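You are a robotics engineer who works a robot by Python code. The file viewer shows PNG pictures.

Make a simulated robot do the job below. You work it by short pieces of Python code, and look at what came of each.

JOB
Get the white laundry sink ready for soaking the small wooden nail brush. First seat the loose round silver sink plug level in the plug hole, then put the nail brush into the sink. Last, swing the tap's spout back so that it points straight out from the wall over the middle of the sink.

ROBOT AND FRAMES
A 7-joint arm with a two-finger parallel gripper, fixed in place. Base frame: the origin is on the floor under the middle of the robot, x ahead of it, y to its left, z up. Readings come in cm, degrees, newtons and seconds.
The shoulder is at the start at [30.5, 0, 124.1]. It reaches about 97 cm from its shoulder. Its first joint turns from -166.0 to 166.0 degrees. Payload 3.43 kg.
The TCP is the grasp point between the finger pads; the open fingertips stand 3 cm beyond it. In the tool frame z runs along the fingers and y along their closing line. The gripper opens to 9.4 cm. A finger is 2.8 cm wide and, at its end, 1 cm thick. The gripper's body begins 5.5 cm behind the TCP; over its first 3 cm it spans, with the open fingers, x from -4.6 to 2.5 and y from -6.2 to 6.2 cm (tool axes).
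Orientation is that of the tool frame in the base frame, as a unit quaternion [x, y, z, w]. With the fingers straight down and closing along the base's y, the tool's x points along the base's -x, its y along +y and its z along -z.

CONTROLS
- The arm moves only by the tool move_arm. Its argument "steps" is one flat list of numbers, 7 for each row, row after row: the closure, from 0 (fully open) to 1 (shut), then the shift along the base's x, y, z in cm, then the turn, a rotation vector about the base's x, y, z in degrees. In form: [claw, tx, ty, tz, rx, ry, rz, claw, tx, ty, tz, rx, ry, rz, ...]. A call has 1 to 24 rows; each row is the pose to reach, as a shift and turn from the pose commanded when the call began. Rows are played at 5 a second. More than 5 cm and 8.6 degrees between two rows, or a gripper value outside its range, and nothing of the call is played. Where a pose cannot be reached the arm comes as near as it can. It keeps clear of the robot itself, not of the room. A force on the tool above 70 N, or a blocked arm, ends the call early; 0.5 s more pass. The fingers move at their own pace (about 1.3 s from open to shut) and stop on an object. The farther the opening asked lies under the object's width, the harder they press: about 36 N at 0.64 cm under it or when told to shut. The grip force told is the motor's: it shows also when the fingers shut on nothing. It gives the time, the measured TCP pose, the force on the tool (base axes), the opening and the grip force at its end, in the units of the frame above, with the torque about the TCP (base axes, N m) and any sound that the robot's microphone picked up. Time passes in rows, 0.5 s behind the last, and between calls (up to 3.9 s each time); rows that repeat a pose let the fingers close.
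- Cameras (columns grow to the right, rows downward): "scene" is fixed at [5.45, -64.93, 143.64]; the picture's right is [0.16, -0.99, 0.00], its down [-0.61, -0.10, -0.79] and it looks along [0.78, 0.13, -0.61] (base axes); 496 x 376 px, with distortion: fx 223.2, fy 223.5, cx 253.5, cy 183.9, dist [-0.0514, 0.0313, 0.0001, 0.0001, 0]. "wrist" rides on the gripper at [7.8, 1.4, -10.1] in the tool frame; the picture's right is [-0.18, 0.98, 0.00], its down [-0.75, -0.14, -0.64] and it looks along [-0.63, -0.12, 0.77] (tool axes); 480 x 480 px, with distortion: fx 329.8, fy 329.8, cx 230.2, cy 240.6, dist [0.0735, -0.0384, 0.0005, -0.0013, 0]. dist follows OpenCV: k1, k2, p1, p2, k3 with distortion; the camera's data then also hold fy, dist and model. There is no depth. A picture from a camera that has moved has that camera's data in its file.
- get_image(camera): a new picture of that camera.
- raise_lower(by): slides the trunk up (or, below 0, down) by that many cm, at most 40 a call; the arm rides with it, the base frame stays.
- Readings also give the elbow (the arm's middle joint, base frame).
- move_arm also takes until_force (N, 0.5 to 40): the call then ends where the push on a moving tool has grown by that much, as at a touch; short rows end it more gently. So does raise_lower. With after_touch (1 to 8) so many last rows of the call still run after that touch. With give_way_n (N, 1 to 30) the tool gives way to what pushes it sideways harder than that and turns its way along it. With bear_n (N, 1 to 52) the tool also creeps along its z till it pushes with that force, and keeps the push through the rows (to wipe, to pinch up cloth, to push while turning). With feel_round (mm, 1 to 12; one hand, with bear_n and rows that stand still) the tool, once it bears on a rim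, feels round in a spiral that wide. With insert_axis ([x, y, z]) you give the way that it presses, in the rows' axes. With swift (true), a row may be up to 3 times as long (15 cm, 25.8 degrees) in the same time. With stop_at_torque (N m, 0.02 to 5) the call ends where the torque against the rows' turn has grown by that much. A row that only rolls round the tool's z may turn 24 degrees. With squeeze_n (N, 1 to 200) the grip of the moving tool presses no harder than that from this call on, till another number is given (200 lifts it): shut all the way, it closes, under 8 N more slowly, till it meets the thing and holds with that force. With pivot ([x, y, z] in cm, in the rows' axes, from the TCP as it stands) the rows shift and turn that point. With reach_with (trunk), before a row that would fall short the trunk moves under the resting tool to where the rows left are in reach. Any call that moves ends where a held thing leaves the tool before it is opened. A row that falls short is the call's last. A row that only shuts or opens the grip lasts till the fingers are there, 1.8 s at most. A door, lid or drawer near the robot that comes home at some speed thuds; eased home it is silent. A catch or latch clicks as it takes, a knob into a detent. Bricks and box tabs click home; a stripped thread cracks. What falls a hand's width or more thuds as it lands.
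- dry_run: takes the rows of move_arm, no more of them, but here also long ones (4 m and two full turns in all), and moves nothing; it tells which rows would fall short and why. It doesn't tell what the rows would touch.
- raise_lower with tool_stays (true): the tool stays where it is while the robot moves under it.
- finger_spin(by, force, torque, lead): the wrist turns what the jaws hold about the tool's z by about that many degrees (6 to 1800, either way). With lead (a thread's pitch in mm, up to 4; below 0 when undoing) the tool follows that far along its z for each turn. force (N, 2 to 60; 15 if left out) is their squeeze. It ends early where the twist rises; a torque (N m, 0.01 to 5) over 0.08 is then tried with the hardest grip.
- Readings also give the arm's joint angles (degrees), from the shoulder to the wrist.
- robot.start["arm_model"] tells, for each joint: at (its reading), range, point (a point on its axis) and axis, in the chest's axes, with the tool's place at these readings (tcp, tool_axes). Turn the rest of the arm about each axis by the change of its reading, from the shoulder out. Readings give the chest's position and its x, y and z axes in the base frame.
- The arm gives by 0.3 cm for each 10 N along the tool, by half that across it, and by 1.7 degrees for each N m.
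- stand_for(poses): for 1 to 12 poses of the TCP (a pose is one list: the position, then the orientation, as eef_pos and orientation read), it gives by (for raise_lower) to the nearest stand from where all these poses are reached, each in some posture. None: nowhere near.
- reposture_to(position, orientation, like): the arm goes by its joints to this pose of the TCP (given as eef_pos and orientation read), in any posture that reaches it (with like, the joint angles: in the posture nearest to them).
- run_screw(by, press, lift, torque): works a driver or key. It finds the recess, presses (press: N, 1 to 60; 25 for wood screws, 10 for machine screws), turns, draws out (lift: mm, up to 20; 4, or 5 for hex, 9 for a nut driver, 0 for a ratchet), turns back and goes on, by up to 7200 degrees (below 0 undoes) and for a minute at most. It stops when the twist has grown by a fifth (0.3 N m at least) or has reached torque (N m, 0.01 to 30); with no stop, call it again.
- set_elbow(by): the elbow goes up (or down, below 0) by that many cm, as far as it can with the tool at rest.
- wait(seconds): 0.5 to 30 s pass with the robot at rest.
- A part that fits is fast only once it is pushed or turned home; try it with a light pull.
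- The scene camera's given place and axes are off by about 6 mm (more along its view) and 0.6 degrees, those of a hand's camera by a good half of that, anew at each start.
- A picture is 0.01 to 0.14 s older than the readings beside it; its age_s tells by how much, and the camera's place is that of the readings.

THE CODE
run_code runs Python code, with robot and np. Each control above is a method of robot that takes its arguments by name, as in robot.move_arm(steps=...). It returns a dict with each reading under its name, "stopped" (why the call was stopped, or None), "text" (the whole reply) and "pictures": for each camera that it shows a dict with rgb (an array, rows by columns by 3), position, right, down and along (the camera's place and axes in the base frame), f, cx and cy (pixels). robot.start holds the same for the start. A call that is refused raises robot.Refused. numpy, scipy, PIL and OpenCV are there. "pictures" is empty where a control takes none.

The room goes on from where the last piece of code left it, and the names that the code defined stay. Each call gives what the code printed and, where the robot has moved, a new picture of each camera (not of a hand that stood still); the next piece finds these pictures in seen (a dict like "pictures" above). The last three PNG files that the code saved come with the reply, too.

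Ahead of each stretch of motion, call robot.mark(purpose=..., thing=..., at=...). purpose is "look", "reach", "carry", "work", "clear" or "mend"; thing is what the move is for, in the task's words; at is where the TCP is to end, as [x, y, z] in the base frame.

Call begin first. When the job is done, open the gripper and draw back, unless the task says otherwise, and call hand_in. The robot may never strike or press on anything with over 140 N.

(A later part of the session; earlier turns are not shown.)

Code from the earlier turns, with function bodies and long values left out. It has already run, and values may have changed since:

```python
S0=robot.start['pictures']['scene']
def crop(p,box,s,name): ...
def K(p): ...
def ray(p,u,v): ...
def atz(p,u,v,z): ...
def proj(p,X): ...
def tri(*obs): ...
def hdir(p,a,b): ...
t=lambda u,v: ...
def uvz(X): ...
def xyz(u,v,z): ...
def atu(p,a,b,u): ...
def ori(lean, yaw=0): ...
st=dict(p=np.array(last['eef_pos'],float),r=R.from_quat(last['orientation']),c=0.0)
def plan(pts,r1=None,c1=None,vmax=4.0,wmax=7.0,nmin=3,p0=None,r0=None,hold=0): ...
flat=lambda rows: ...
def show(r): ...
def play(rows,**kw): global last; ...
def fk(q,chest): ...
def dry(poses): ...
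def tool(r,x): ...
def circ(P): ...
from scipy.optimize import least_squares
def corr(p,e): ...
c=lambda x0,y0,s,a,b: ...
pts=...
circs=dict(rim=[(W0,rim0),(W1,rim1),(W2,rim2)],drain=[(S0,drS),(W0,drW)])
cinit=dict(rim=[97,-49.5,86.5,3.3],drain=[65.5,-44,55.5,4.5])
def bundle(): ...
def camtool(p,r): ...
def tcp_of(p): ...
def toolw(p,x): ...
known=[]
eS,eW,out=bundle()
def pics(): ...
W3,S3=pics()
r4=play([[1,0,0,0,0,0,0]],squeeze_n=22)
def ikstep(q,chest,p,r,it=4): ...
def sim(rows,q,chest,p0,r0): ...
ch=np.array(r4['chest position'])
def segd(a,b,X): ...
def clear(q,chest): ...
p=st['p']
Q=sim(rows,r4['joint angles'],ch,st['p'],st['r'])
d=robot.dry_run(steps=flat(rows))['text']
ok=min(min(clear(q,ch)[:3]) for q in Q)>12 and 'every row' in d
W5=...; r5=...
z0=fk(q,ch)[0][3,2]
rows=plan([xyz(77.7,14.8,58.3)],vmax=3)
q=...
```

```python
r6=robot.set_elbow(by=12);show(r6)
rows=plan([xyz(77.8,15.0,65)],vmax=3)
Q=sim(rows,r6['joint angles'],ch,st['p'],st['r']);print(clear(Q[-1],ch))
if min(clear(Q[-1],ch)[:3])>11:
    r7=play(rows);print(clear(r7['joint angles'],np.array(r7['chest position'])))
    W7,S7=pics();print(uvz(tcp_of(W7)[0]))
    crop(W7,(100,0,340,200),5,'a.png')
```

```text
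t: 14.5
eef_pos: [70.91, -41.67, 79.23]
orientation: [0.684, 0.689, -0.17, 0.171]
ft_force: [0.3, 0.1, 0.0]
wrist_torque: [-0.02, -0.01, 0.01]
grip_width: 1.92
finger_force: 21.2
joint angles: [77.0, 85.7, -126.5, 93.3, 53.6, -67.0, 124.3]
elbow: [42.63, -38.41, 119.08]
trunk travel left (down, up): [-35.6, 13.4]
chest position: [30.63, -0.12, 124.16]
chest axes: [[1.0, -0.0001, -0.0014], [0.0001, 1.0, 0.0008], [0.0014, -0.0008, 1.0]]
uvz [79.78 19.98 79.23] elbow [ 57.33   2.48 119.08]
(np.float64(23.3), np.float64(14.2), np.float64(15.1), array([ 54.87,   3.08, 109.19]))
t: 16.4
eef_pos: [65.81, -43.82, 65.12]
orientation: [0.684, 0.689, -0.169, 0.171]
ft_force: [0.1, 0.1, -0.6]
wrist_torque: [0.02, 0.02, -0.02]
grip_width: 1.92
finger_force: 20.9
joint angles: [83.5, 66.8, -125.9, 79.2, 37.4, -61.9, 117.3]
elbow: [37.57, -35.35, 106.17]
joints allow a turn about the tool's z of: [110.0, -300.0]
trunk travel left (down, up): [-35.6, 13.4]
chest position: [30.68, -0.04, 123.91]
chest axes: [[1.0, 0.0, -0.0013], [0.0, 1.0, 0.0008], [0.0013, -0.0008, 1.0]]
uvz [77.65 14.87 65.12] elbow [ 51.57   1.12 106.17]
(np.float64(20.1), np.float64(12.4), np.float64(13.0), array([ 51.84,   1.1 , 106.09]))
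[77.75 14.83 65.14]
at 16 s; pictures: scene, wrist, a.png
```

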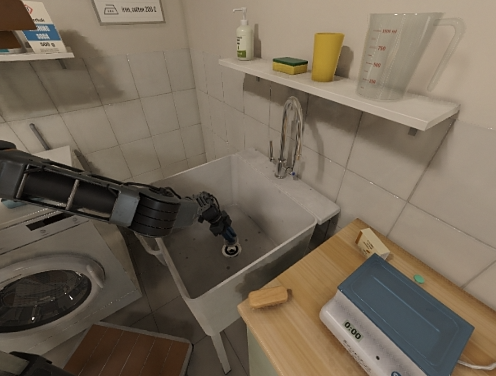

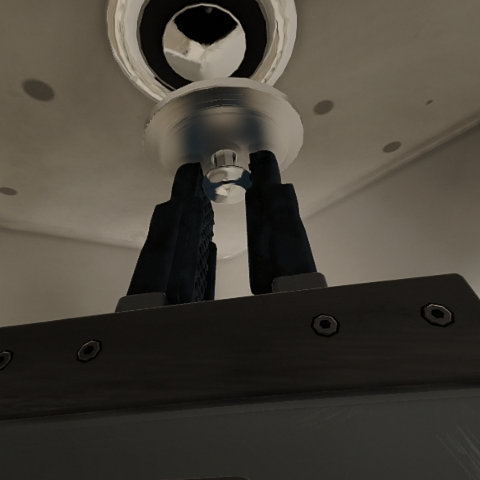

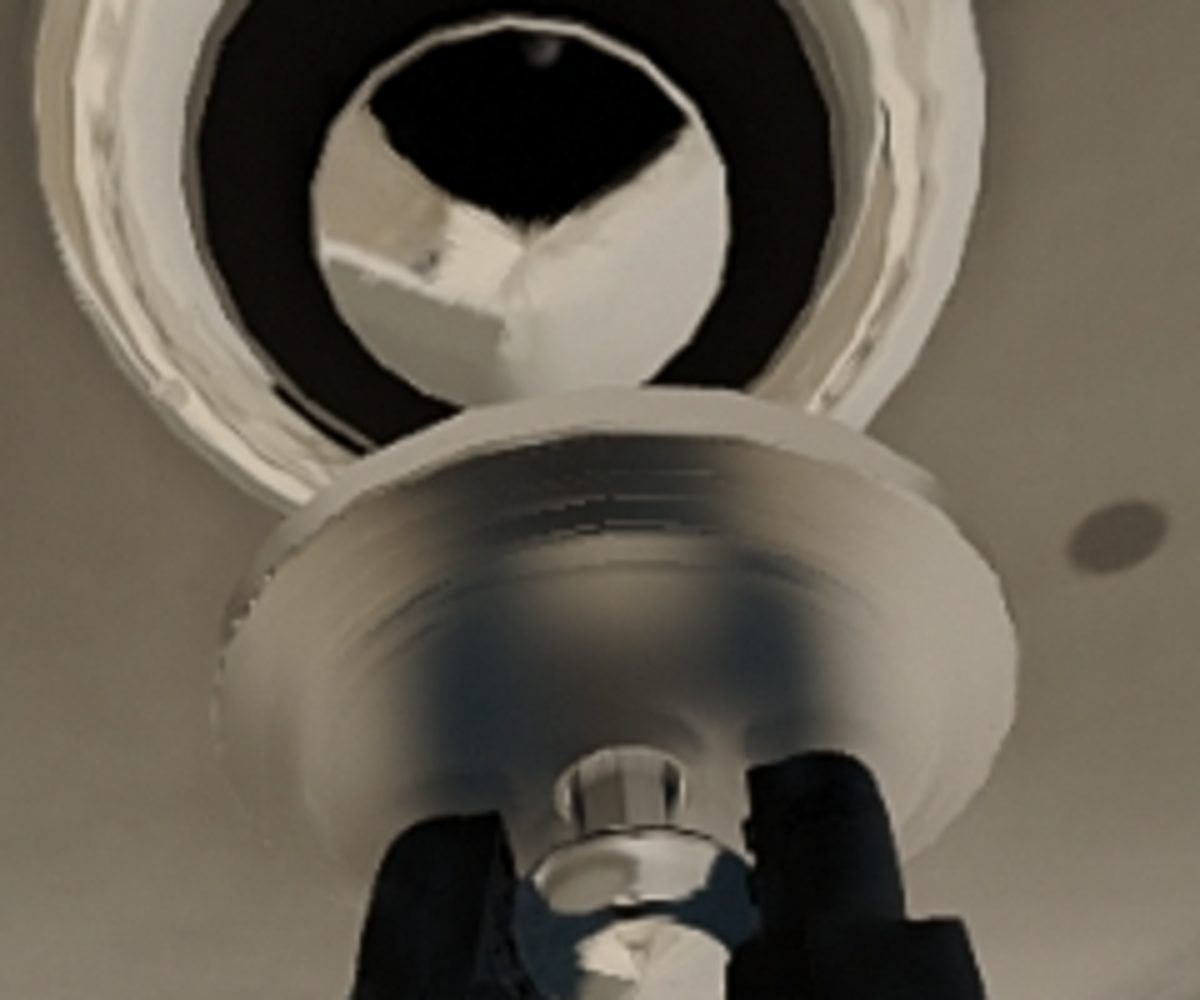

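```python
cw=lambda p:corr(p,eW);cs_=lambda p:corr(p,eS)
print(proj(cw(W7),[out['f1']]),proj(cw(W5),[out['f1']]))
for uv in [(38.5,90),(323.5,107),(391.5,147),(429,102),(7,191)]:
    X=atz(cw(W7),*uv,54.6);print(uv,uvz(X),proj(cw(W5),X),proj(cs_(S0),X))
c7=lambda l:[c(100,0,5,a,b) for a,b in l]
dr7=c7([(42,5),(33,80),(40,190),(62,270),(120,370),(190,445),(280,510),(872,422),(930,330),(970,230),(986,120),(975,15)])
bl7=c7([(248,5),(213,70),(198,150),(208,240),(240,325),(300,405),(755,378),(810,300),(833,210),(828,120),(800,40)])
in7=c7([(500,13),(430,32),(365,78),(322,140),(310,210),(325,285),(370,355),(440,400),(660,370),(710,310),(731,230),(720,150),(680,88),(625,42),(565,18)])
pl7=c7([(222,660),(270,578),(350,515),(440,470),(560,435),(650,428),(745,437),(850,465),(940,512),(1000,585),(1018,660),(1000,750),(950,820)])
for z in (54,54.3,54.6,54.9,55.2):
    print(z,[circ(np.array([uvz(atz(cw(W7),*p,z)) for p in l])) for l in (dr7,bl7,in7)])
for z in (61,61.2,61.4): print(z,circ(np.array([uvz(atz(cw(W7),*p,z)) for p in pl7])))
crop(W5,(80,0,320,80),5,'a.png')
crop(S7,(100,150,300,300),5,'b.png')
```

```text
[[329.53 100.17]] [[234.76   4.49]]
(38.5, 90) [71.55  6.76 54.6 ] [[ 17.99 -12.6 ]] [[228.08 268.36]]
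(323.5, 107) [86.59 14.42 54.6 ] [[231.69  10.91]] [[246.58 240.16]]
(391.5, 147) [94.76 14.39 54.6 ] [[296.52  56.24]] [[260.03 232.41]]
(429, 102) [92.45 18.26 54.6 ] [[310.44   9.51]] [[251.78 229.64]]
(7, 191) [71.08 -5.59 54.6 ] [[-1.61 92.47]] [[243.11 291.82]]
54 [(array([78.13, 13.57]), np.float64(4.82), np.float64(0.021)), (array([78.11, 13.56]), np.float64(3.29), np.float64(0.03)), (array([78.17, 13.5 ]), np.float64(2.22), np.float64(0.014))]
54.3 [(array([77.99, 13.76]), np.float64(4.73), np.float64(0.02)), (array([77.98, 13.74]), np.float64(3.23), np.float64(0.029)), (array([78.04, 13.69]), np.float64(2.18), np.float64(0.013))]
54.6 [(array([77.86, 13.94]), np.float64(4.64), np.float64(0.02)), (array([77.85, 13.93]), np.float64(3.17), np.float64(0.029)), (array([77.9 , 13.88]), np.float64(2.14), np.float64(0.013))]
54.9 [(array([77.72, 14.13]), np.float64(4.55), np.float64(0.019)), (array([77.71, 14.12]), np.float64(3.11), np.float64(0.028)), (array([77.77, 14.07]), np.float64(2.1), np.float64(0.013))]
55.2 [(array([77.59, 14.32]), np.float64(4.46), np.float64(0.019)), (array([77.58, 14.31]), np.float64(3.05), np.float64(0.028)), (array([77.63, 14.26]), np.float64(2.06), np.float64(0.013))]
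61 (array([78.27, 14.25]), np.float64(3.45), np.float64(0.018))
61.2 (array([78.11, 14.46]), np.float64(3.37), np.float64(0.017))
61.4 (array([77.95, 14.66]), np.float64(3.3), np.float64(0.017))
at 16 s; pictures: a.png, b.png
```

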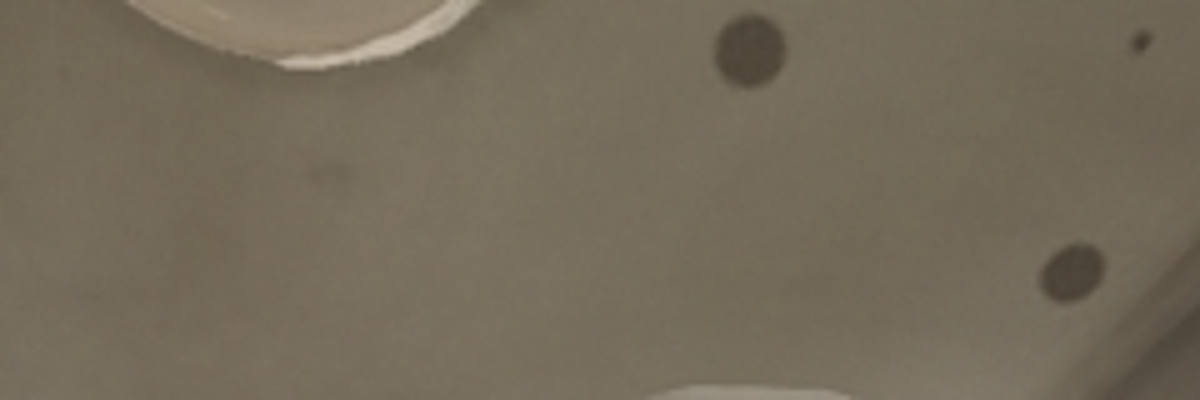

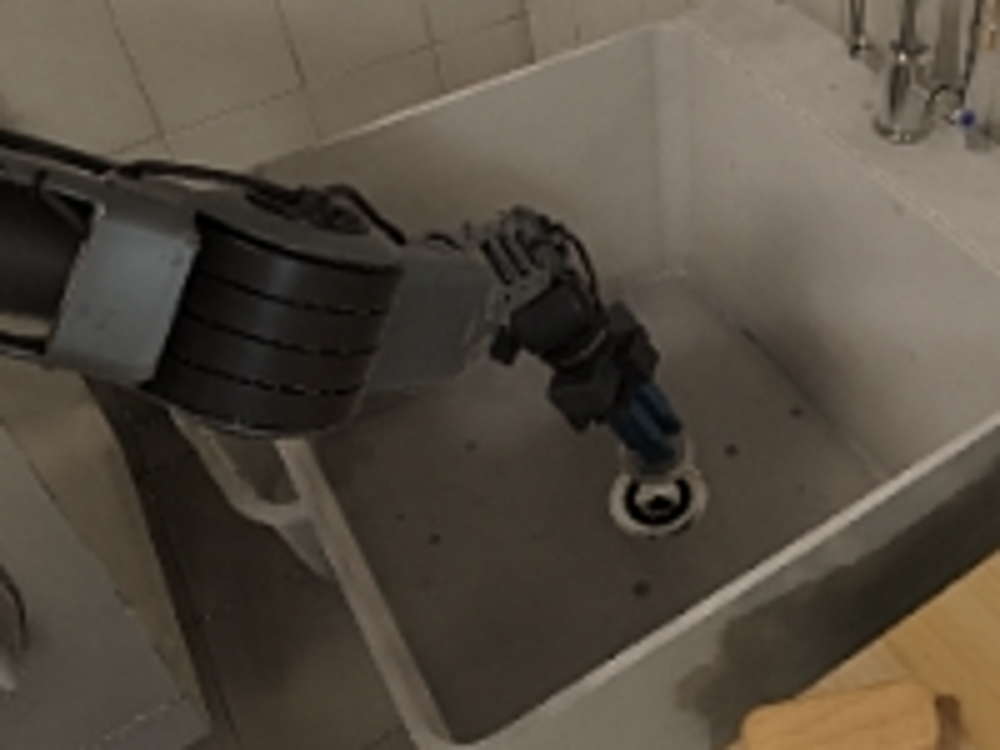

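```python
pts['f1']+=[(W7,c(100,0,5,1118,537)),(W5,c(80,0,5,750,52))]
pts['f4']=[(W7,(391.5,147)),(W5,c(80,0,5,1073,273)),(S0,c(200,220,9,535,110))]
pts['f5']=[(W7,(429,101.7)),(W5,c(80,0,5,1141,42))]
pts['f6']=[(W7,(38.5,90)),(S0,c(200,220,9,254,429))]
pts['stem']+=[(W3,c(130,60,5,465,500))]
circs['drain']+=[(W7,dr7),(W5,[c(80,0,5,a,b) for a,b in [(130,3),(200,45),(290,70),(350,68),(420,45),(480,3)]])]
def bundle():
    names=list(pts);cn=list(circs)
    ws=[]
    for l in list(pts.values())+list(circs.values()):
        for p,_ in l:
            if p['f']>300 and id(p) not in ws: ws.append(id(p))
    k=12+3*len(names);k2=k+4*len(cn)
    x0=np.r_[eS,eW,np.concatenate([tri(*[(p,*uv) for p,uv in pts[n]])[0] for n in names]),np.concatenate([cinit[n] for n in cn]),np.zeros(6*len(ws))]
    def cam(x,p,own=True):
        if p['f']<300: return corr(p,x[:6])
        i=ws.index(id(p));return corr(p,x[6:12]+(x[k2+6*i:k2+6*i+6] if own else 0))
    def f(x):
        res=list(x[:12]/np.array([.5,.5,.8,.5,.5,.5,.25,.25,.35,.3,.3,.3]))+list(x[k2:]/0.1)
        for p,uv,X,s in known: res+=list((proj(cam(x,p,False),X)[0]-uv)/s)
        for i,n in enumerate(names):
            for p,uv in pts[n]: res+=list((proj(cam(x,p),x[12+3*i:15+3*i])[0]-uv)/(0.3 if p['f']<300 else 0.6))
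        for i,n in enumerate(cn):
            C=x[k+4*i:k+4*i+4]
            for p,l in circs[n]:
                q=cam(x,p)
                for uv in l:
                    X=atz(q,*uv,C[2]);res.append((np.linalg.norm(X[:2]-C[:2])-C[3])*p['f']/np.linalg.norm(X-q['position'])/0.8)
        return np.array(res)
    s=least_squares(f,x0,loss='soft_l1',max_nfev=15);x=s.x
    print('scene',x[:6],'wrist',x[6:12],'rms',np.sqrt(np.mean(s.fun**2)))
    out={}
    for i,n in enumerate(names): out[n]=x[12+3*i:15+3*i];print(n,uvz(out[n]))
    for i,n in enumerate(cn): out[n]=x[k+4*i:k+4*i+4];print(n,uvz(out[n][:3]),out[n][3])
    out['cam']=lambda p:cam(x,p)
    return x[:6],x[6:12],out
eS,eW,out=bundle()
q7=out['cam'](W7)
for z in (61,61.2,61.4): print(z,circ(np.array([uvz(atz(q7,*p,z)) for p in pl7])))
for z in (54.6,54.9,55.2): print(z,[circ(np.array([uvz(atz(q7,*p,z)) for p in l])) for l in (dr7,bl7,in7)])
print(uvz(q7['position']-cw(W7)['position']))
```

```text
scene [-0.18  0.3   0.74 -0.37 -0.15  0.11] wrist [ 0.1   0.14  0.27 -0.02  0.04 -0.28] rms 0.6381055950930666
stem [104.25  32.71  87.03]
knob [103.94  32.74  88.52]
s2 [103.17  22.56  86.37]
s1 [108.96  38.19  86.21]
s3 [103.94  18.52  86.27]
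tl [109.61  29.9   86.24]
tc [110.52  50.14  76.  ]
f1 [86.1  14.99 55.3 ]
f2 [77.28 30.36 55.92]
f3 [65.92 30.25 55.69]
f4 [93.95 14.88 55.2 ]
f5 [91.74 18.75 55.3 ]
f6 [71.57  7.67 55.39]
rim [104.11  32.75  86.72] 3.342585278867203
drain [77.64 14.57 55.36] 4.475401960192021
61 (array([78.47, 14.31]), np.float64(3.52), np.float64(0.019))
61.2 (array([78.31, 14.51]), np.float64(3.44), np.float64(0.019))
61.4 (array([78.15, 14.72]), np.float64(3.37), np.float64(0.018))
54.6 [(array([77.98, 14.09]), np.float64(4.7), np.float64(0.02)), (array([77.97, 14.08]), np.float64(3.21), np.float64(0.029)), (array([78.02, 14.03]), np.float64(2.17), np.float64(0.013))]
54.9 [(array([77.84, 14.28]), np.float64(4.61), np.float64(0.02)), (array([77.83, 14.27]), np.float64(3.15), np.float64(0.029)), (array([77.89, 14.22]), np.float64(2.12), np.float64(0.012))]
55.2 [(array([77.71, 14.47]), np.float64(4.52), np.float64(0.019)), (array([77.7 , 14.45]), np.float64(3.09), np.float64(0.028)), (array([77.75, 14.4 ]), np.float64(2.08), np.float64(0.012))]
[0.09 0.09 0.05]
at 16 s; pictures: none, as the robot has not moved
```

```python
rows=plan([st['p']+xyz(-0.42,-0.25,-4.2)],vmax=1.6)
r8=play(rows,until_force=5);print(clear(r8['joint angles'],np.array(r8['chest position'])))
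W8,S8=pics();print(uvz(tcp_of(W8)[0]))
crop(W8,(100,10,340,210),5,'a.png')
crop(S8,(100,150,300,300),5,'b.png')
```

```text
t: 18.9
eef_pos: [65.34, -43.64, 61.0]
orientation: [0.684, 0.689, -0.17, 0.171]
ft_force: [-0.1, -0.6, 0.5]
wrist_torque: [-0.03, -0.04, 0.02]
grip_width: 1.92
finger_force: 20.8
joint angles: [81.6, 62.4, -126.8, 71.9, 35.5, -57.9, 117.1]
elbow: [38.76, -33.82, 103.57]
joints allow a turn about the tool's z of: [100.0, -300.0]
trunk travel left (down, up): [-35.6, 13.4]
chest position: [30.64, 0.02, 123.98]
chest axes: [[1.0, 0.0, -0.0013], [0.0, 1.0, 0.0007], [0.0013, -0.0007, 1.0]]
uvz [77.19 14.67 61.  ] elbow [ 51.35   3.05 103.57]
(np.float64(17.4), np.float64(9.7), np.float64(10.4), array([ 51.2 ,   3.01, 103.4 ]))
[77.4  14.69 60.91]
at 19 s; pictures: scene, wrist, a.png, b.png
```

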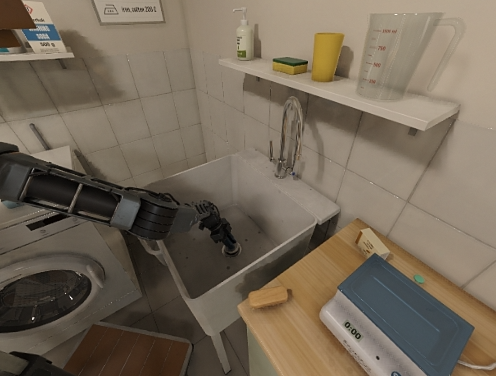

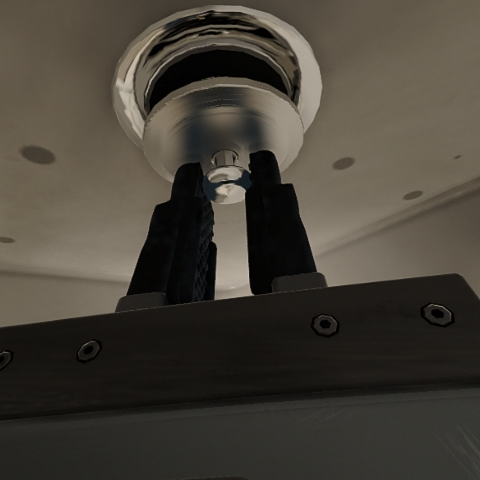

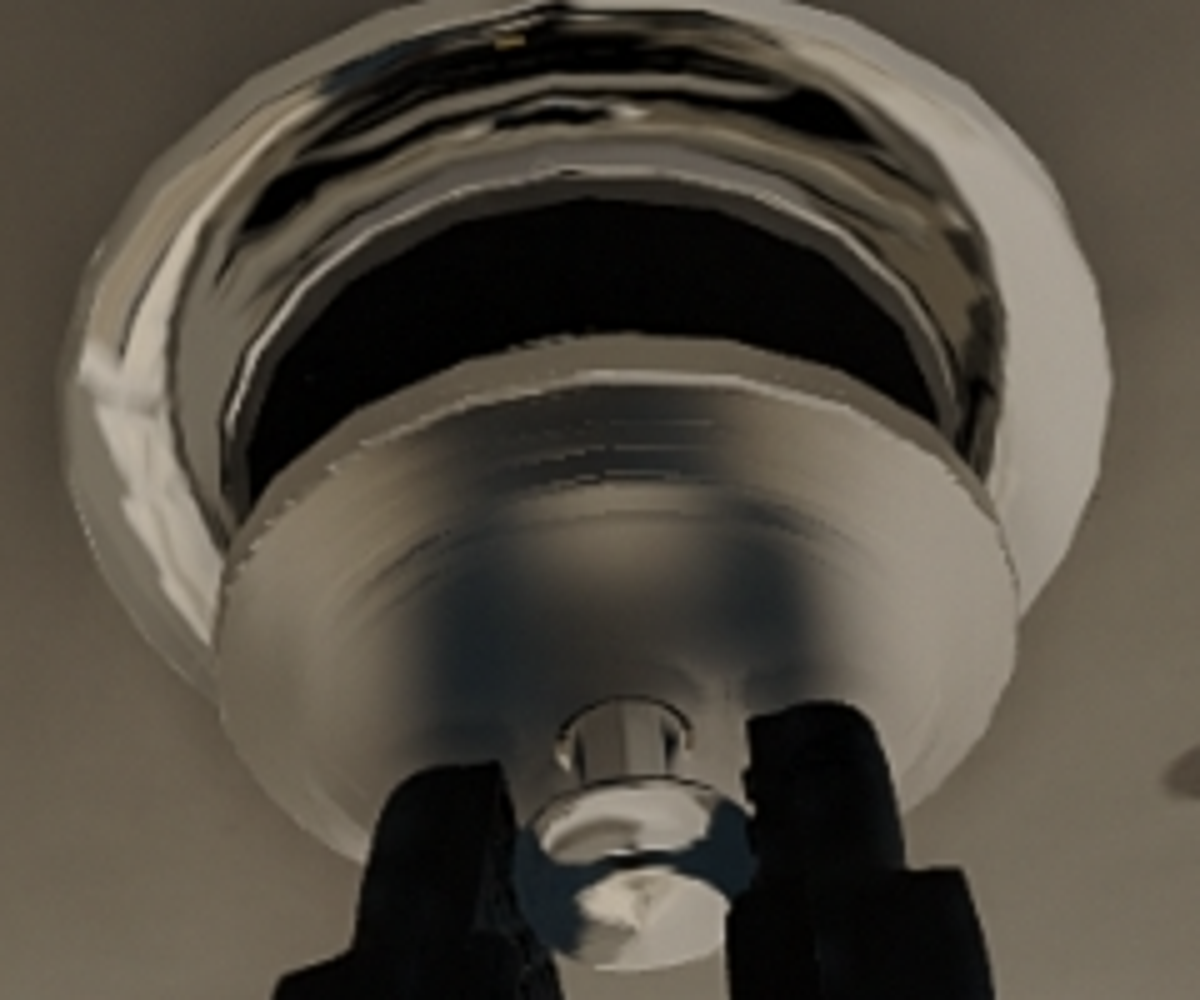

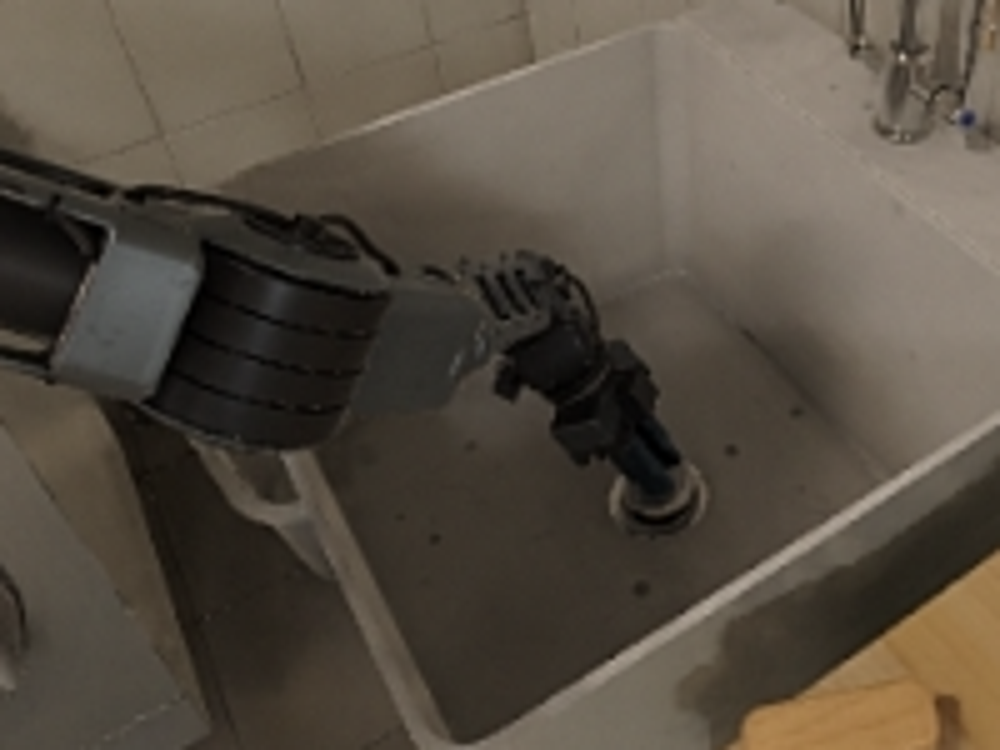

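```python
c8=lambda l:[c(100,10,5,a,b) for a,b in l]
dr8=c8([(205,690),(130,610),(72,490),(57,385),(85,265),(150,165),(250,75),(390,10),(830,10),(960,80),(1050,175),(1100,285),(1114,390),(1095,490),(1060,575),(1025,618)])
ir8=c8([(222,440),(250,355),(310,275),(370,230),(470,190),(570,170),(700,180),(830,232),(900,300),(950,390)])
def byrad(q,l,rad):
    from scipy.optimize import brentq
    def cr(z):
        P=np.array([uvz(atz(q,*p,z)) for p in l]);A=np.c_[2*P[:,:2],np.ones(len(P))];s=np.linalg.lstsq(A,(P[:,:2]**2).sum(1),rcond=None)[0]
        return s[:2],np.sqrt(s[2]+s[:2]@s[:2])
    z=brentq(lambda z:cr(z)[1]-rad,q['position'][2]-60,q['position'][2]-1);return np.r_[cr(z)[0],z]
print('drain7',byrad(cw(W7),dr7,4.475),'plug7',byrad(cw(W7),pl7,3.343))
print('drain8',byrad(cw(W8),dr8,4.475),'plug8',byrad(cw(W8),pl7,3.343))
for z in (55.3,55.6,55.9): print(z,circ(np.array([uvz(atz(cw(W8),*p,z)) for p in ir8])))
for n,uv in dict(f6=(38,154.5),f1=(344,163.3),f4=(413,195.3),f5=(457.5,156.7)).items(): print(n,uvz(atz(cw(W8),*uv,out[n][2])),uvz(out[n]))
```

```text
drain7 [77.54 14.47 55.3 ] plug7 [78.   14.7  61.42]
drain8 [77.46 14.69 55.33] plug8 [77.64 14.56 57.18]
55.3 (array([77.41, 14.66]), np.float64(3.17), np.float64(0.012))
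55.6 (array([77.22, 14.91]), np.float64(3.08), np.float64(0.011))
55.9 (array([77.03, 15.16]), np.float64(3.0), np.float64(0.011))
f6 [71.48  7.85 55.39] [71.57  7.67 55.39]
f1 [85.9  15.07 55.3 ] [86.1  14.99 55.3 ]
f4 [93.89 15.   55.2 ] [93.95 14.88 55.2 ]
f5 [91.42 18.79 55.3 ] [91.74 18.75 55.3 ]
at 19 s; pictures: none, as the robot has not moved
```

```python
rows=[[1,*xyz(-0.18*min(1,k/2),0.13*min(1,k/2),-0.25*k),0,0,0] for k in range(1,12)]
r9=play(rows,until_force=4);print(clear(r9['joint angles'],np.array(r9['chest position'])))
W9,S9=pics();print(uvz(tcp_of(W9)[0]))
crop(W9,(100,30,350,230),5,'a.png')
crop(S9,(200,220,260,275),14,'b.png')
```

```text
t: 21.1
eef_pos: [65.27, -43.46, 59.13]
orientation: [0.684, 0.689, -0.17, 0.171]
ft_force: [-0.2, 0.0, 0.7]
wrist_torque: [0.05, -0.01, 0.01]
grip_width: 1.92
finger_force: 21.1
joint angles: [80.8, 60.3, -126.5, 68.7, 34.6, -56.5, 116.7]
elbow: [38.84, -32.94, 102.26]
joints allow a turn about the tool's z of: [100.0, -300.0]
trunk travel left (down, up): [-35.7, 13.3]
chest position: [30.63, 0.02, 123.98]
chest axes: [[1.0, 0.0, -0.0013], [0.0, 1.0, 0.0007], [0.0013, -0.0007, 1.0]]
stopped in row 9: the force on the tool changed by as much as was asked; the commanded pose now lies on the row's line, as far along as the tool got
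uvz [77.02 14.75 59.13] elbow [ 50.79   3.73 102.26]
(np.float64(16.2), np.float64(8.6), np.float64(9.3), array([ 50.83,   3.89, 102.16]))
[77.14 14.64 59.25]
at 21 s; pictures: scene, wrist, a.png, b.png
```

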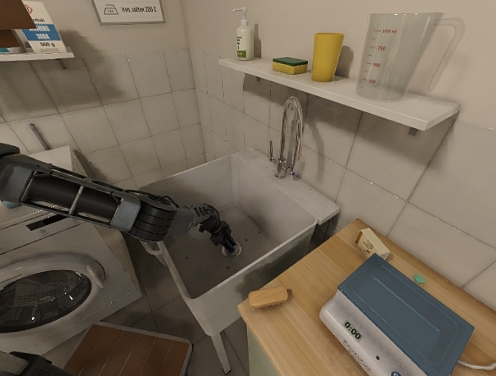

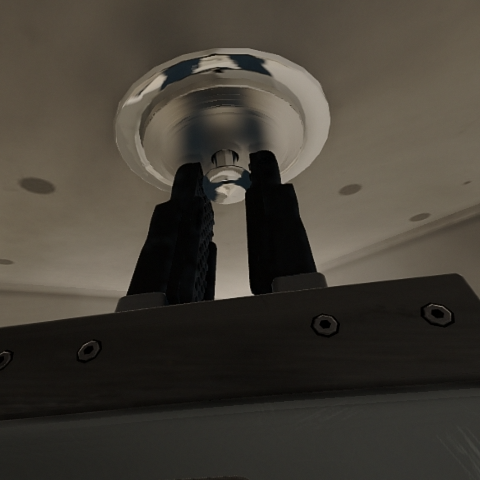

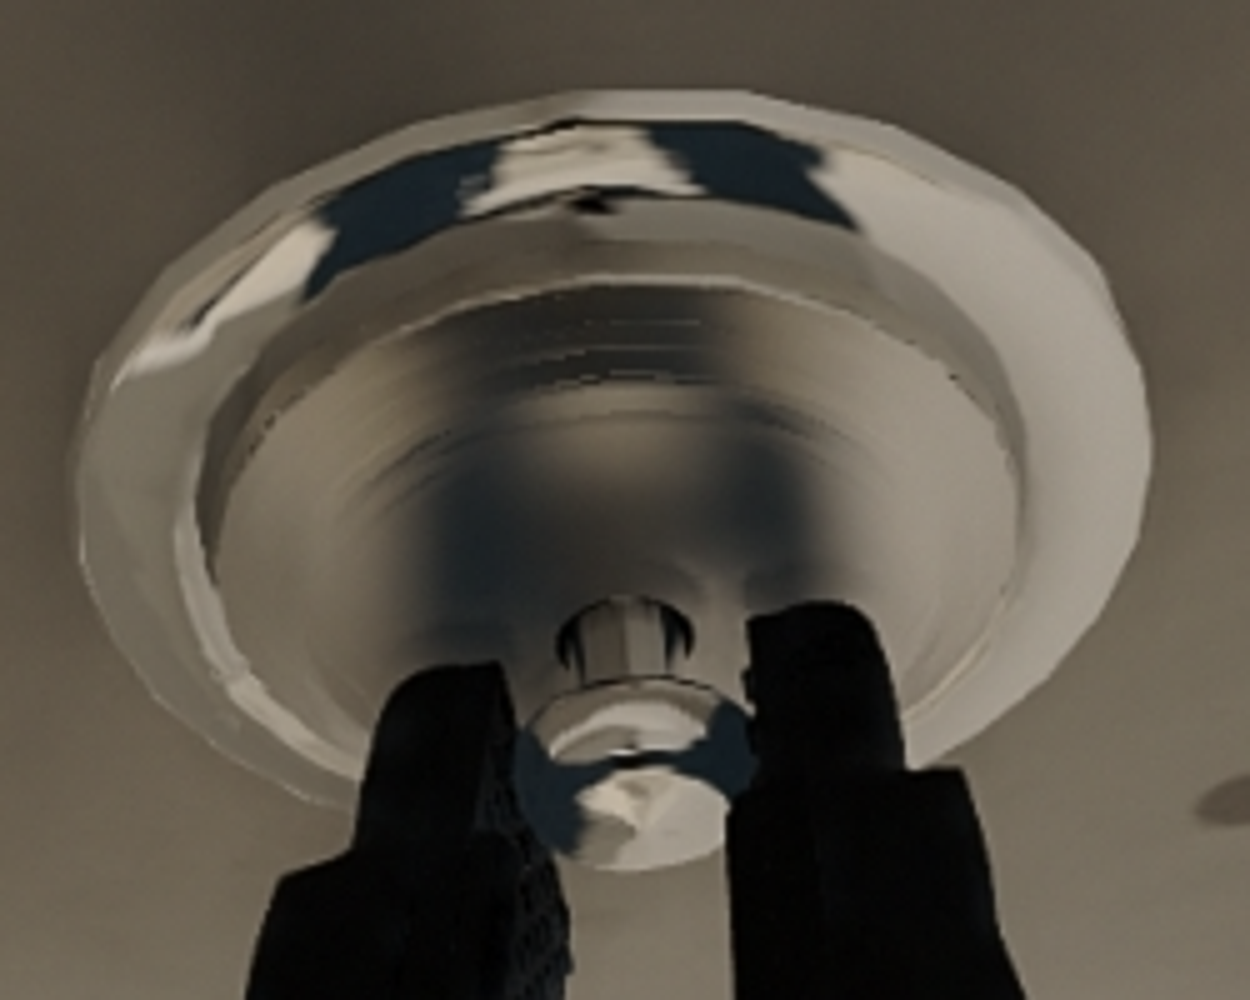

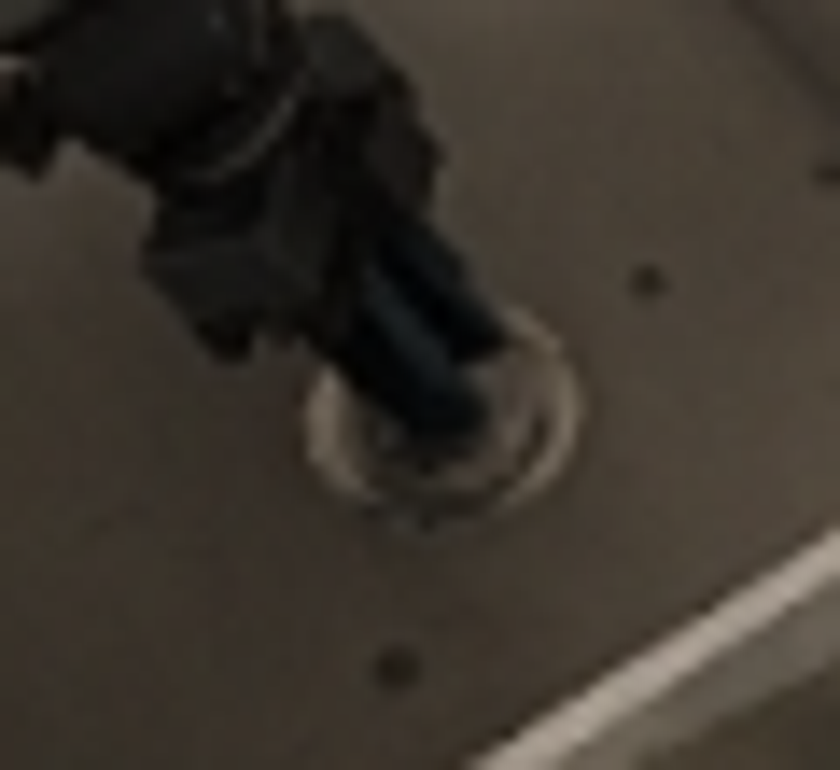

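```python
c9=lambda l:[c(100,30,5,a,b) for a,b in l]
dr9=c9([(350,810),(290,793),(210,745),(140,675),(82,570),(75,470),(97,360),(165,268),(270,187),(410,125),(570,90),(745,90),(895,125),(1020,190),(1100,265),(1140,360),(1155,450),(1138,540),(1100,620),(1050,680),(990,730),(930,762)])
pl9=c9([(218,560),(268,425),(350,355),(440,310),(570,280),(650,277),(745,283),(860,320),(955,375),(1003,440),(1020,510),(1005,590),(950,675)])
print('drain',byrad(cw(W9),dr9,4.475),'plug',byrad(cw(W9),pl9,3.343),byrad(cw(W9),pl7,3.343))
robot.mark(purpose='work',thing='press the sink plug home in the plug hole',at=[float(x) for x in st['p']-[0,0,0.2]])
r10=play([[1,0,0,-0.15,0,0,0],[1,0,0,-0.3,0,0,0],[1,0,0,-0.35,0,0,0]])
W10,S10=pics();print(uvz(tcp_of(W10)[0]))
crop(W10,(100,30,350,230),5,'a.png')
```

```text
drain [77.35 14.59 55.38] plug [77.33 14.56 55.58] [77.38 14.51 55.53]
t: 21.7
eef_pos: [65.29, -43.46, 59.12]
orientation: [0.684, 0.688, -0.17, 0.171]
ft_force: [-2.5, 1.0, 8.8]
wrist_torque: [0.01, 0.01, 0.0]
grip_width: 1.92
finger_force: 21.7
joint angles: [80.7, 60.2, -126.4, 68.5, 34.6, -56.6, 116.7]
elbow: [38.84, -32.94, 102.26]
joints allow a turn about the tool's z of: [100.0, -300.0]
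trunk travel left (down, up): [-35.7, 13.3]
chest position: [30.61, 0.04, 124.01]
chest axes: [[1.0, 0.0, -0.0011], [0.0, 1.0, 0.0006], [0.0011, -0.0006, 1.0]]
uvz [77.03 14.76 59.12] elbow [ 50.79   3.73 102.26]
[77.16 14.64 59.23]
at 22 s; pictures: scene, wrist, a.png
```

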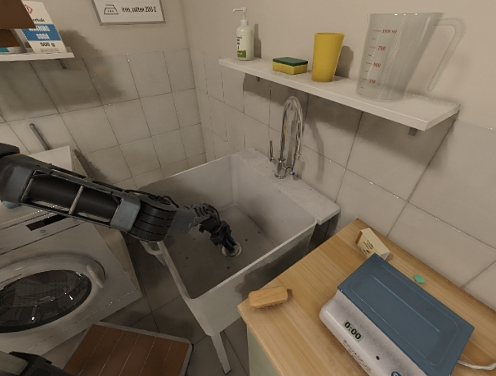

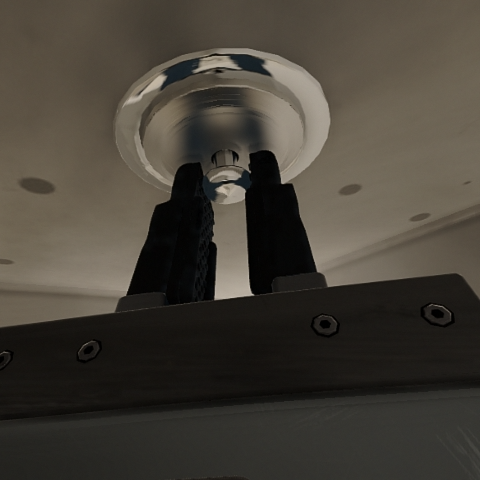

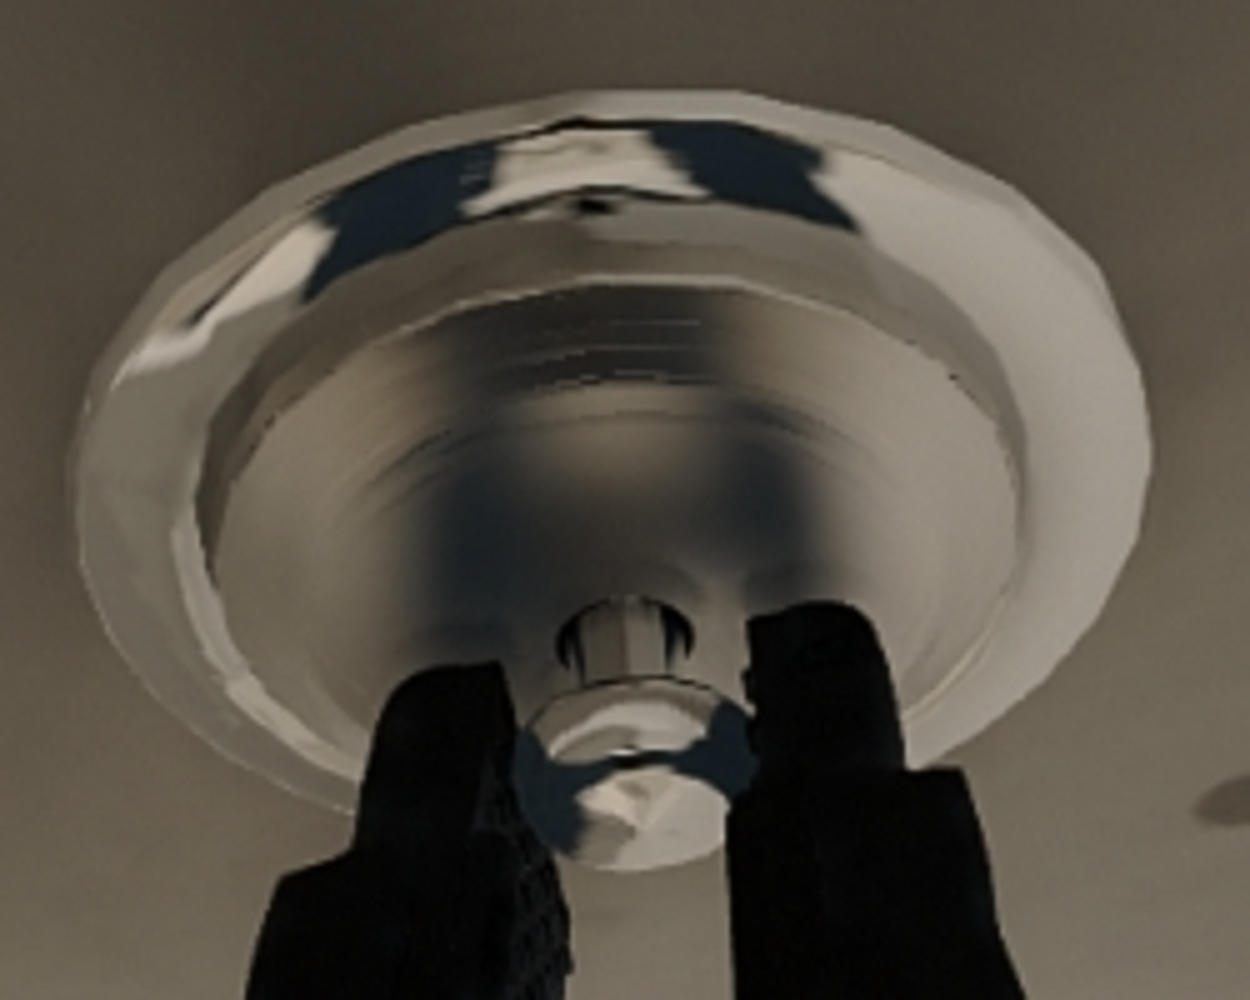

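```python
robot.mark(purpose='clear',thing='round silver sink plug',at=[float(x) for x in st['p']+xyz(-0.7,0.7,4.5)])
rows=[[0.8,0,0,0.3,0,0,0],[0.6,0,0,0.35,0,0,0],[0.55,0,0,0.35,0,0,0],[0.5,0,0,0.35,0,0,0]]
r11=play(rows)
if r11['grip_width']>3:
    r11=play(plan([st['p']+xyz(-0.7,0.7,4.2)],c1=0.45,vmax=2))
W11,S11=pics()
crop(W11,(100,0,350,200),5,'a.png')
crop(S0,(225,250,345,340),9,'b.png')
Sc=cs_(S0)
for z in (86,88,90): print(z,'counter',uvz(atz(Sc,*t(1073,655),z)),uvz(atz(Sc,*t(713,917),z)),'brush',[uvz(atz(Sc,*c(200,220,9,a,b),z+3)) for a,b in [(445,715),(775,640)]],'cleaner',uvz(atz(Sc,*t(960,945),z+5)),uvz(atz(Sc,*t(1013,863),z+12)))
```

```text
t: 23.3
eef_pos: [65.2, -43.43, 59.3]
orientation: [0.683, 0.689, -0.171, 0.17]
ft_force: [0.0, 1.2, 0.4]
mean force: [-0.05, -0.05, 0.34]
wrist_torque: [-0.01, 0.03, 0.01]
grip_width: 4.76
finger_force: 0.1
joint angles: [80.8, 60.3, -126.3, 68.8, 34.7, -56.9, 116.5]
elbow: [38.84, -32.94, 102.26]
joints allow a turn about the tool's z of: [100.0, -300.0]
trunk travel left (down, up): [-35.7, 13.3]
chest position: [30.64, 0.02, 123.98]
chest axes: [[1.0, 0.0, -0.0013], [0.0, 1.0, 0.0007], [0.0013, -0.0007, 1.0]]
uvz [76.94 14.72 59.3 ] elbow [ 50.79   3.73 102.26]
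t: 24.6
eef_pos: [65.2, -42.4, 63.61]
orientation: [0.683, 0.688, -0.173, 0.172]
ft_force: [-0.3, -0.2, 0.3]
wrist_torque: [-0.02, 0.0, -0.01]
grip_width: 5.12
finger_force: 0.0
joint angles: [83.6, 64.6, -126.3, 78.9, 35.0, -62.7, 118.6]
elbow: [37.5, -34.87, 104.35]
joints allow a turn about the tool's z of: [110.0, -310.0]
trunk travel left (down, up): [-35.7, 13.3]
chest position: [30.65, -0.1, 124.01]
chest axes: [[1.0, 0.0, -0.0013], [0.0, 1.0, 0.0007], [0.0013, -0.0007, 1.0]]
uvz [76.22 15.46 63.61] elbow [ 51.19   1.41 104.35]
86 counter [109.6  -20.43  86.  ] [ 60.26 -20.2   86.  ] brush [array([ 62.72, -21.74,  89.  ]), array([ 71.12, -25.39,  89.  ])] cleaner [ 72.68 -34.37  91.  ] [ 76.56 -34.03  98.  ]
88 counter [107.49 -21.19  88.  ] [ 59.88 -20.97  88.  ] brush [array([ 62.23, -22.49,  91.  ]), array([ 70.32, -26.01,  91.  ])] cleaner [ 71.79 -34.67  93.  ] [ 75.35 -34.39 100.  ]
90 counter [105.37 -21.95  90.  ] [ 59.5  -21.73  90.  ] brush [array([ 61.74, -23.24,  93.  ]), array([ 69.51, -26.62,  93.  ])] cleaner [ 70.89 -34.96  95.  ] [ 74.15 -34.75 102.  ]
at 25 s; pictures: scene, wrist, a.png, b.png
```

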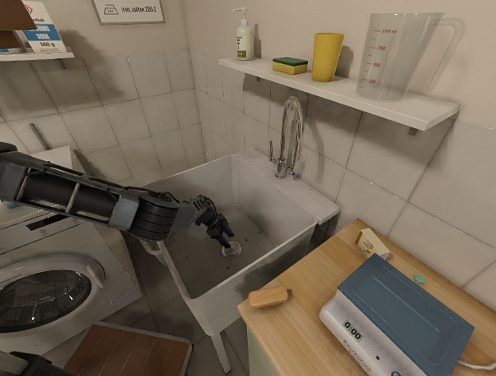

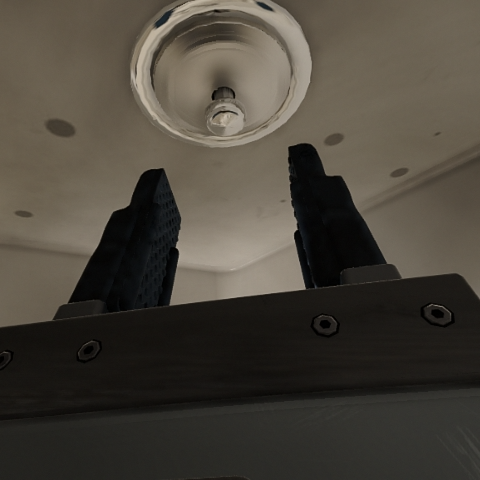

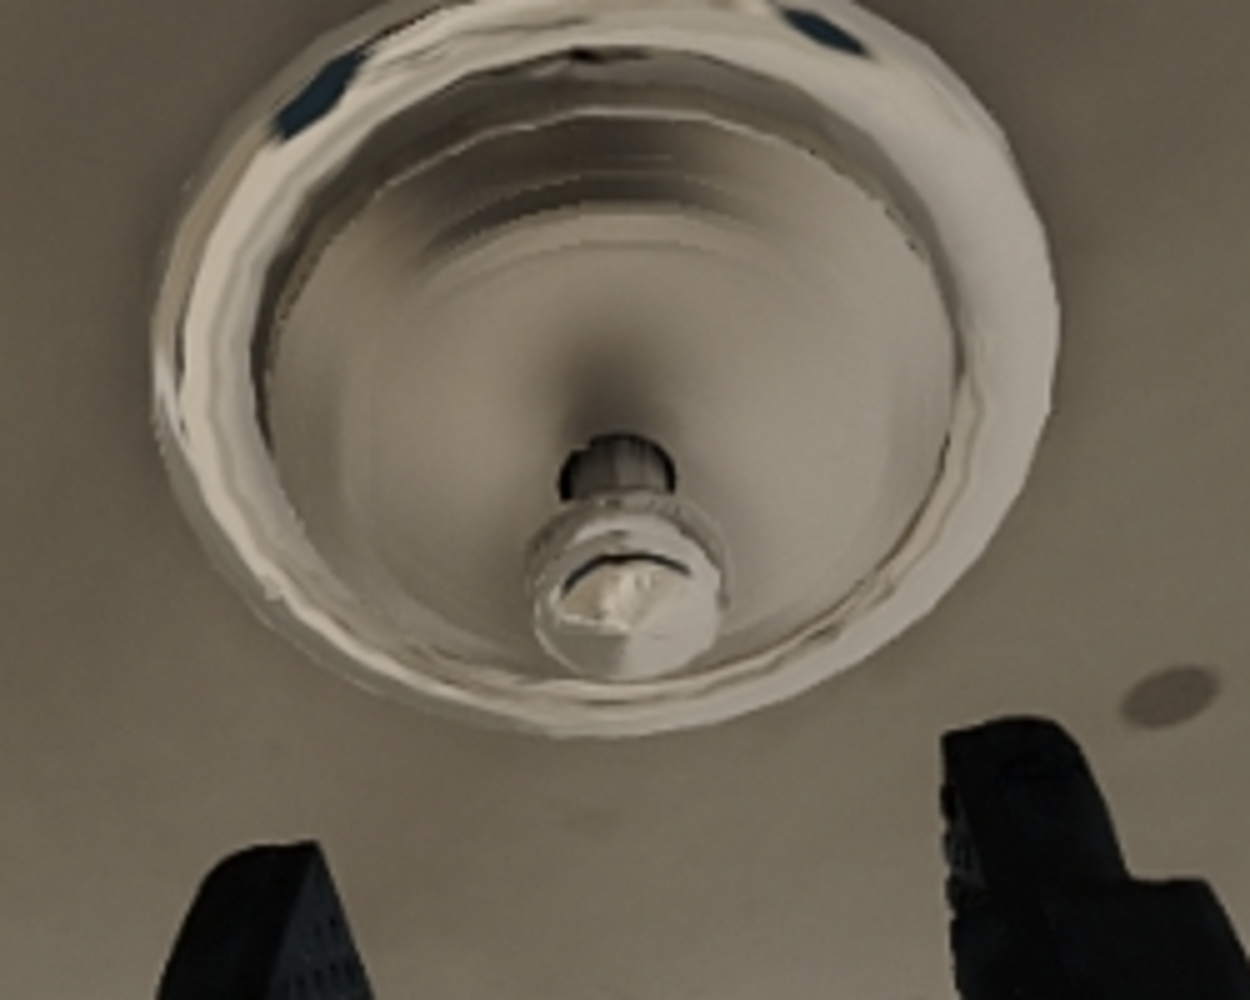

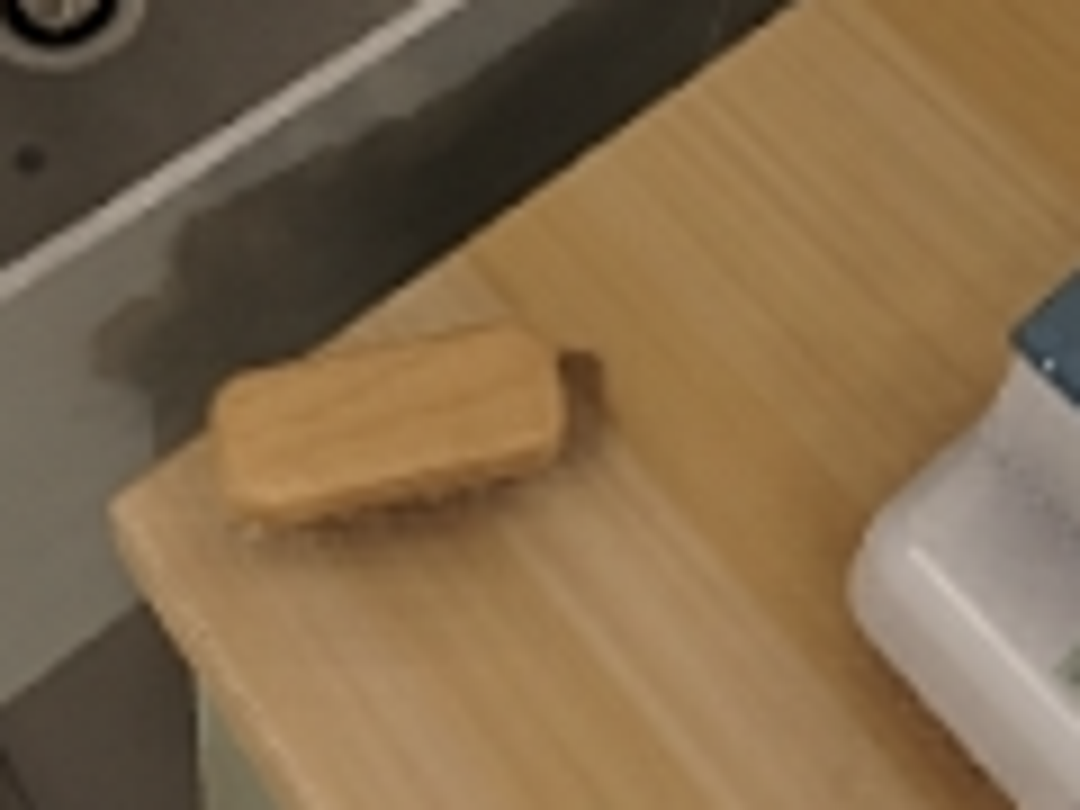

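```python
p=st['p']
rows=plan([xyz(74.5,13,82),xyz(70.5,0,98),xyz(64.2,-22.4,99)],ori(0,-23.5),c1=0.25,vmax=4)
Q=sim(rows,r11['joint angles'],ch,st['p'],st['r'])
for w,q in zip(rows,Q): print(uvz(p+np.array(w[1:4])),clear(q,ch),q)
d=robot.dry_run(steps=flat(rows))['text'];print(d)
ok=min(min(clear(q,ch)[:3]) for q in Q)>10 and 'every row' in d
if ok:
    robot.mark(purpose='reach',thing='small wooden nail brush',at=[float(x) for x in xyz(66.9,-23.6,90.2)])
    r12=play(rows)
    W12,S12=pics()
    crop(W12,(100,0,350,220),5,'a.png')
```

```text
[76.25 15.43 64.19] (np.float64(19.1), np.float64(11.0), np.float64(11.6), array([ 51.34,   1.  , 105.03])) [  84.11   65.24 -126.2    80.06   35.84  -62.78  117.95]
[76.09 15.37 66.27] (np.float64(20.5), np.float64(12.2), np.float64(12.8), array([ 51.41,  -0.17, 106.49])) [  85.48   67.52 -125.82   83.85   37.63  -64.    116.88]
[75.82 15.22 69.57] (np.float64(22.8), np.float64(14.2), np.float64(14.7), array([ 51.43,  -1.85, 108.82])) [  87.46   71.07 -124.93   89.27   40.72  -65.63  115.07]
[75.5  14.91 73.22] (np.float64(25.5), np.float64(16.5), np.float64(16.9), array([ 51.29,  -3.55, 111.45])) [  89.53   74.95 -123.61   94.55   44.5   -67.02  112.84]
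[75.14 14.37 76.84] (np.float64(28.2), np.float64(19.0), np.float64(19.2), array([ 50.91,  -5.16, 114.13])) [  91.66   78.79 -122.03   99.13   48.6   -67.98  110.29]
[74.71 13.51 80.42] (np.float64(30.9), np.float64(21.5), np.float64(21.6), array([ 50.22,  -6.73, 116.86])) [  94.01   82.61 -120.24  103.08   53.03  -68.5   107.3 ]
[74.22 12.25 83.94] (np.float64(33.8), np.float64(24.1), np.float64(24.1), array([ 49.16,  -8.31, 119.64])) [  96.72   86.44 -118.28  106.38   57.77  -68.6   103.7 ]
[73.64 10.58 87.34] (np.float64(36.7), np.float64(26.7), np.float64(26.7), array([ 47.68,  -9.87, 122.39])) [  99.82   90.18 -116.2   108.97   62.8   -68.34   99.33]
[72.99  8.52 90.52] (np.float64(39.5), np.float64(29.2), np.float64(29.3), array([ 45.83, -11.34, 124.98])) [ 103.24   93.68 -114.09  110.74   68.02  -67.85   94.12]
[72.27  6.13 93.39] (np.float64(42.1), np.float64(31.6), np.float64(31.6), array([ 43.69, -12.66, 127.28])) [ 106.91   96.78 -112.04  111.63   73.27  -67.32   88.09]
[71.49  3.44 95.83] (np.float64(44.4), np.float64(33.7), np.float64(33.7), array([ 41.37, -13.82, 129.15])) [ 110.67   99.3  -110.18  111.63   78.35  -66.92   81.33]
[70.64  0.5  97.75] (np.float64(46.3), np.float64(35.3), np.float64(35.3), array([ 39.03, -14.8 , 130.5 ])) [ 114.37  101.1  -108.66  110.75   83.01  -66.79   74.02]
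[69.74 -2.66 99.06] (np.float64(47.6), np.float64(35.3), np.float64(35.3), array([ 36.8 , -15.63, 131.28])) [ 117.83  102.14 -107.59  109.06   87.07  -66.97   66.39]
[68.8  -6.   99.81] (np.float64(48.3), np.float64(35.1), np.float64(35.1), array([ 34.78, -16.33, 131.55])) [ 120.93  102.47 -106.96  106.59   90.5   -67.47   58.58]
[ 67.82  -9.49 100.1 ] (np.float64(48.6), np.float64(34.8), np.float64(34.8), array([ 33.04, -16.91, 131.41])) [ 123.58  102.25 -106.7   103.38   93.38  -68.29   50.68]
[ 66.81 -13.1  100.04] (np.float64(48.7), np.float64(34.5), np.float64(34.5), array([ 31.63, -17.38, 130.96])) [ 125.71  101.6  -106.72   99.42   95.8   -69.42   42.73]
[ 65.77 -16.79  99.73] (np.float64(48.7), np.float64(34.4), np.float64(34.4), array([ 30.59, -17.75, 130.27])) [ 127.26  100.63 -106.94   94.68   97.84  -70.84   34.76]
[ 64.9  -19.9   99.34] (np.float64(48.6), np.float64(34.6), np.float64(34.6), array([ 30.02, -17.97, 129.57])) [ 128.1    99.65 -107.19   90.12   99.3   -72.26   28.1 ]
[ 64.38 -21.77  99.09] (np.float64(48.4), np.float64(34.8), np.float64(34.8), array([ 29.83, -18.08, 129.11])) [ 128.39   99.   -107.35   87.1   100.07  -73.21   24.09]
[ 64.2 -22.4  99. ] (np.float64(48.3), np.float64(34.9), np.float64(34.9), array([ 29.79, -18.11, 128.95])) [ 128.45   98.77 -107.4    86.04  100.31  -73.55   22.75]
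would fall short: row 16, 17, 18, 19, 20 (row 16: the arm would meet the robot's body; short by 1.9 cm and 1.0 degrees; another posture of the arm reaches the last pose; with reach_with the robot looks for a place from which the rows are in reach)
at 25 s; pictures: scene, wrist
```

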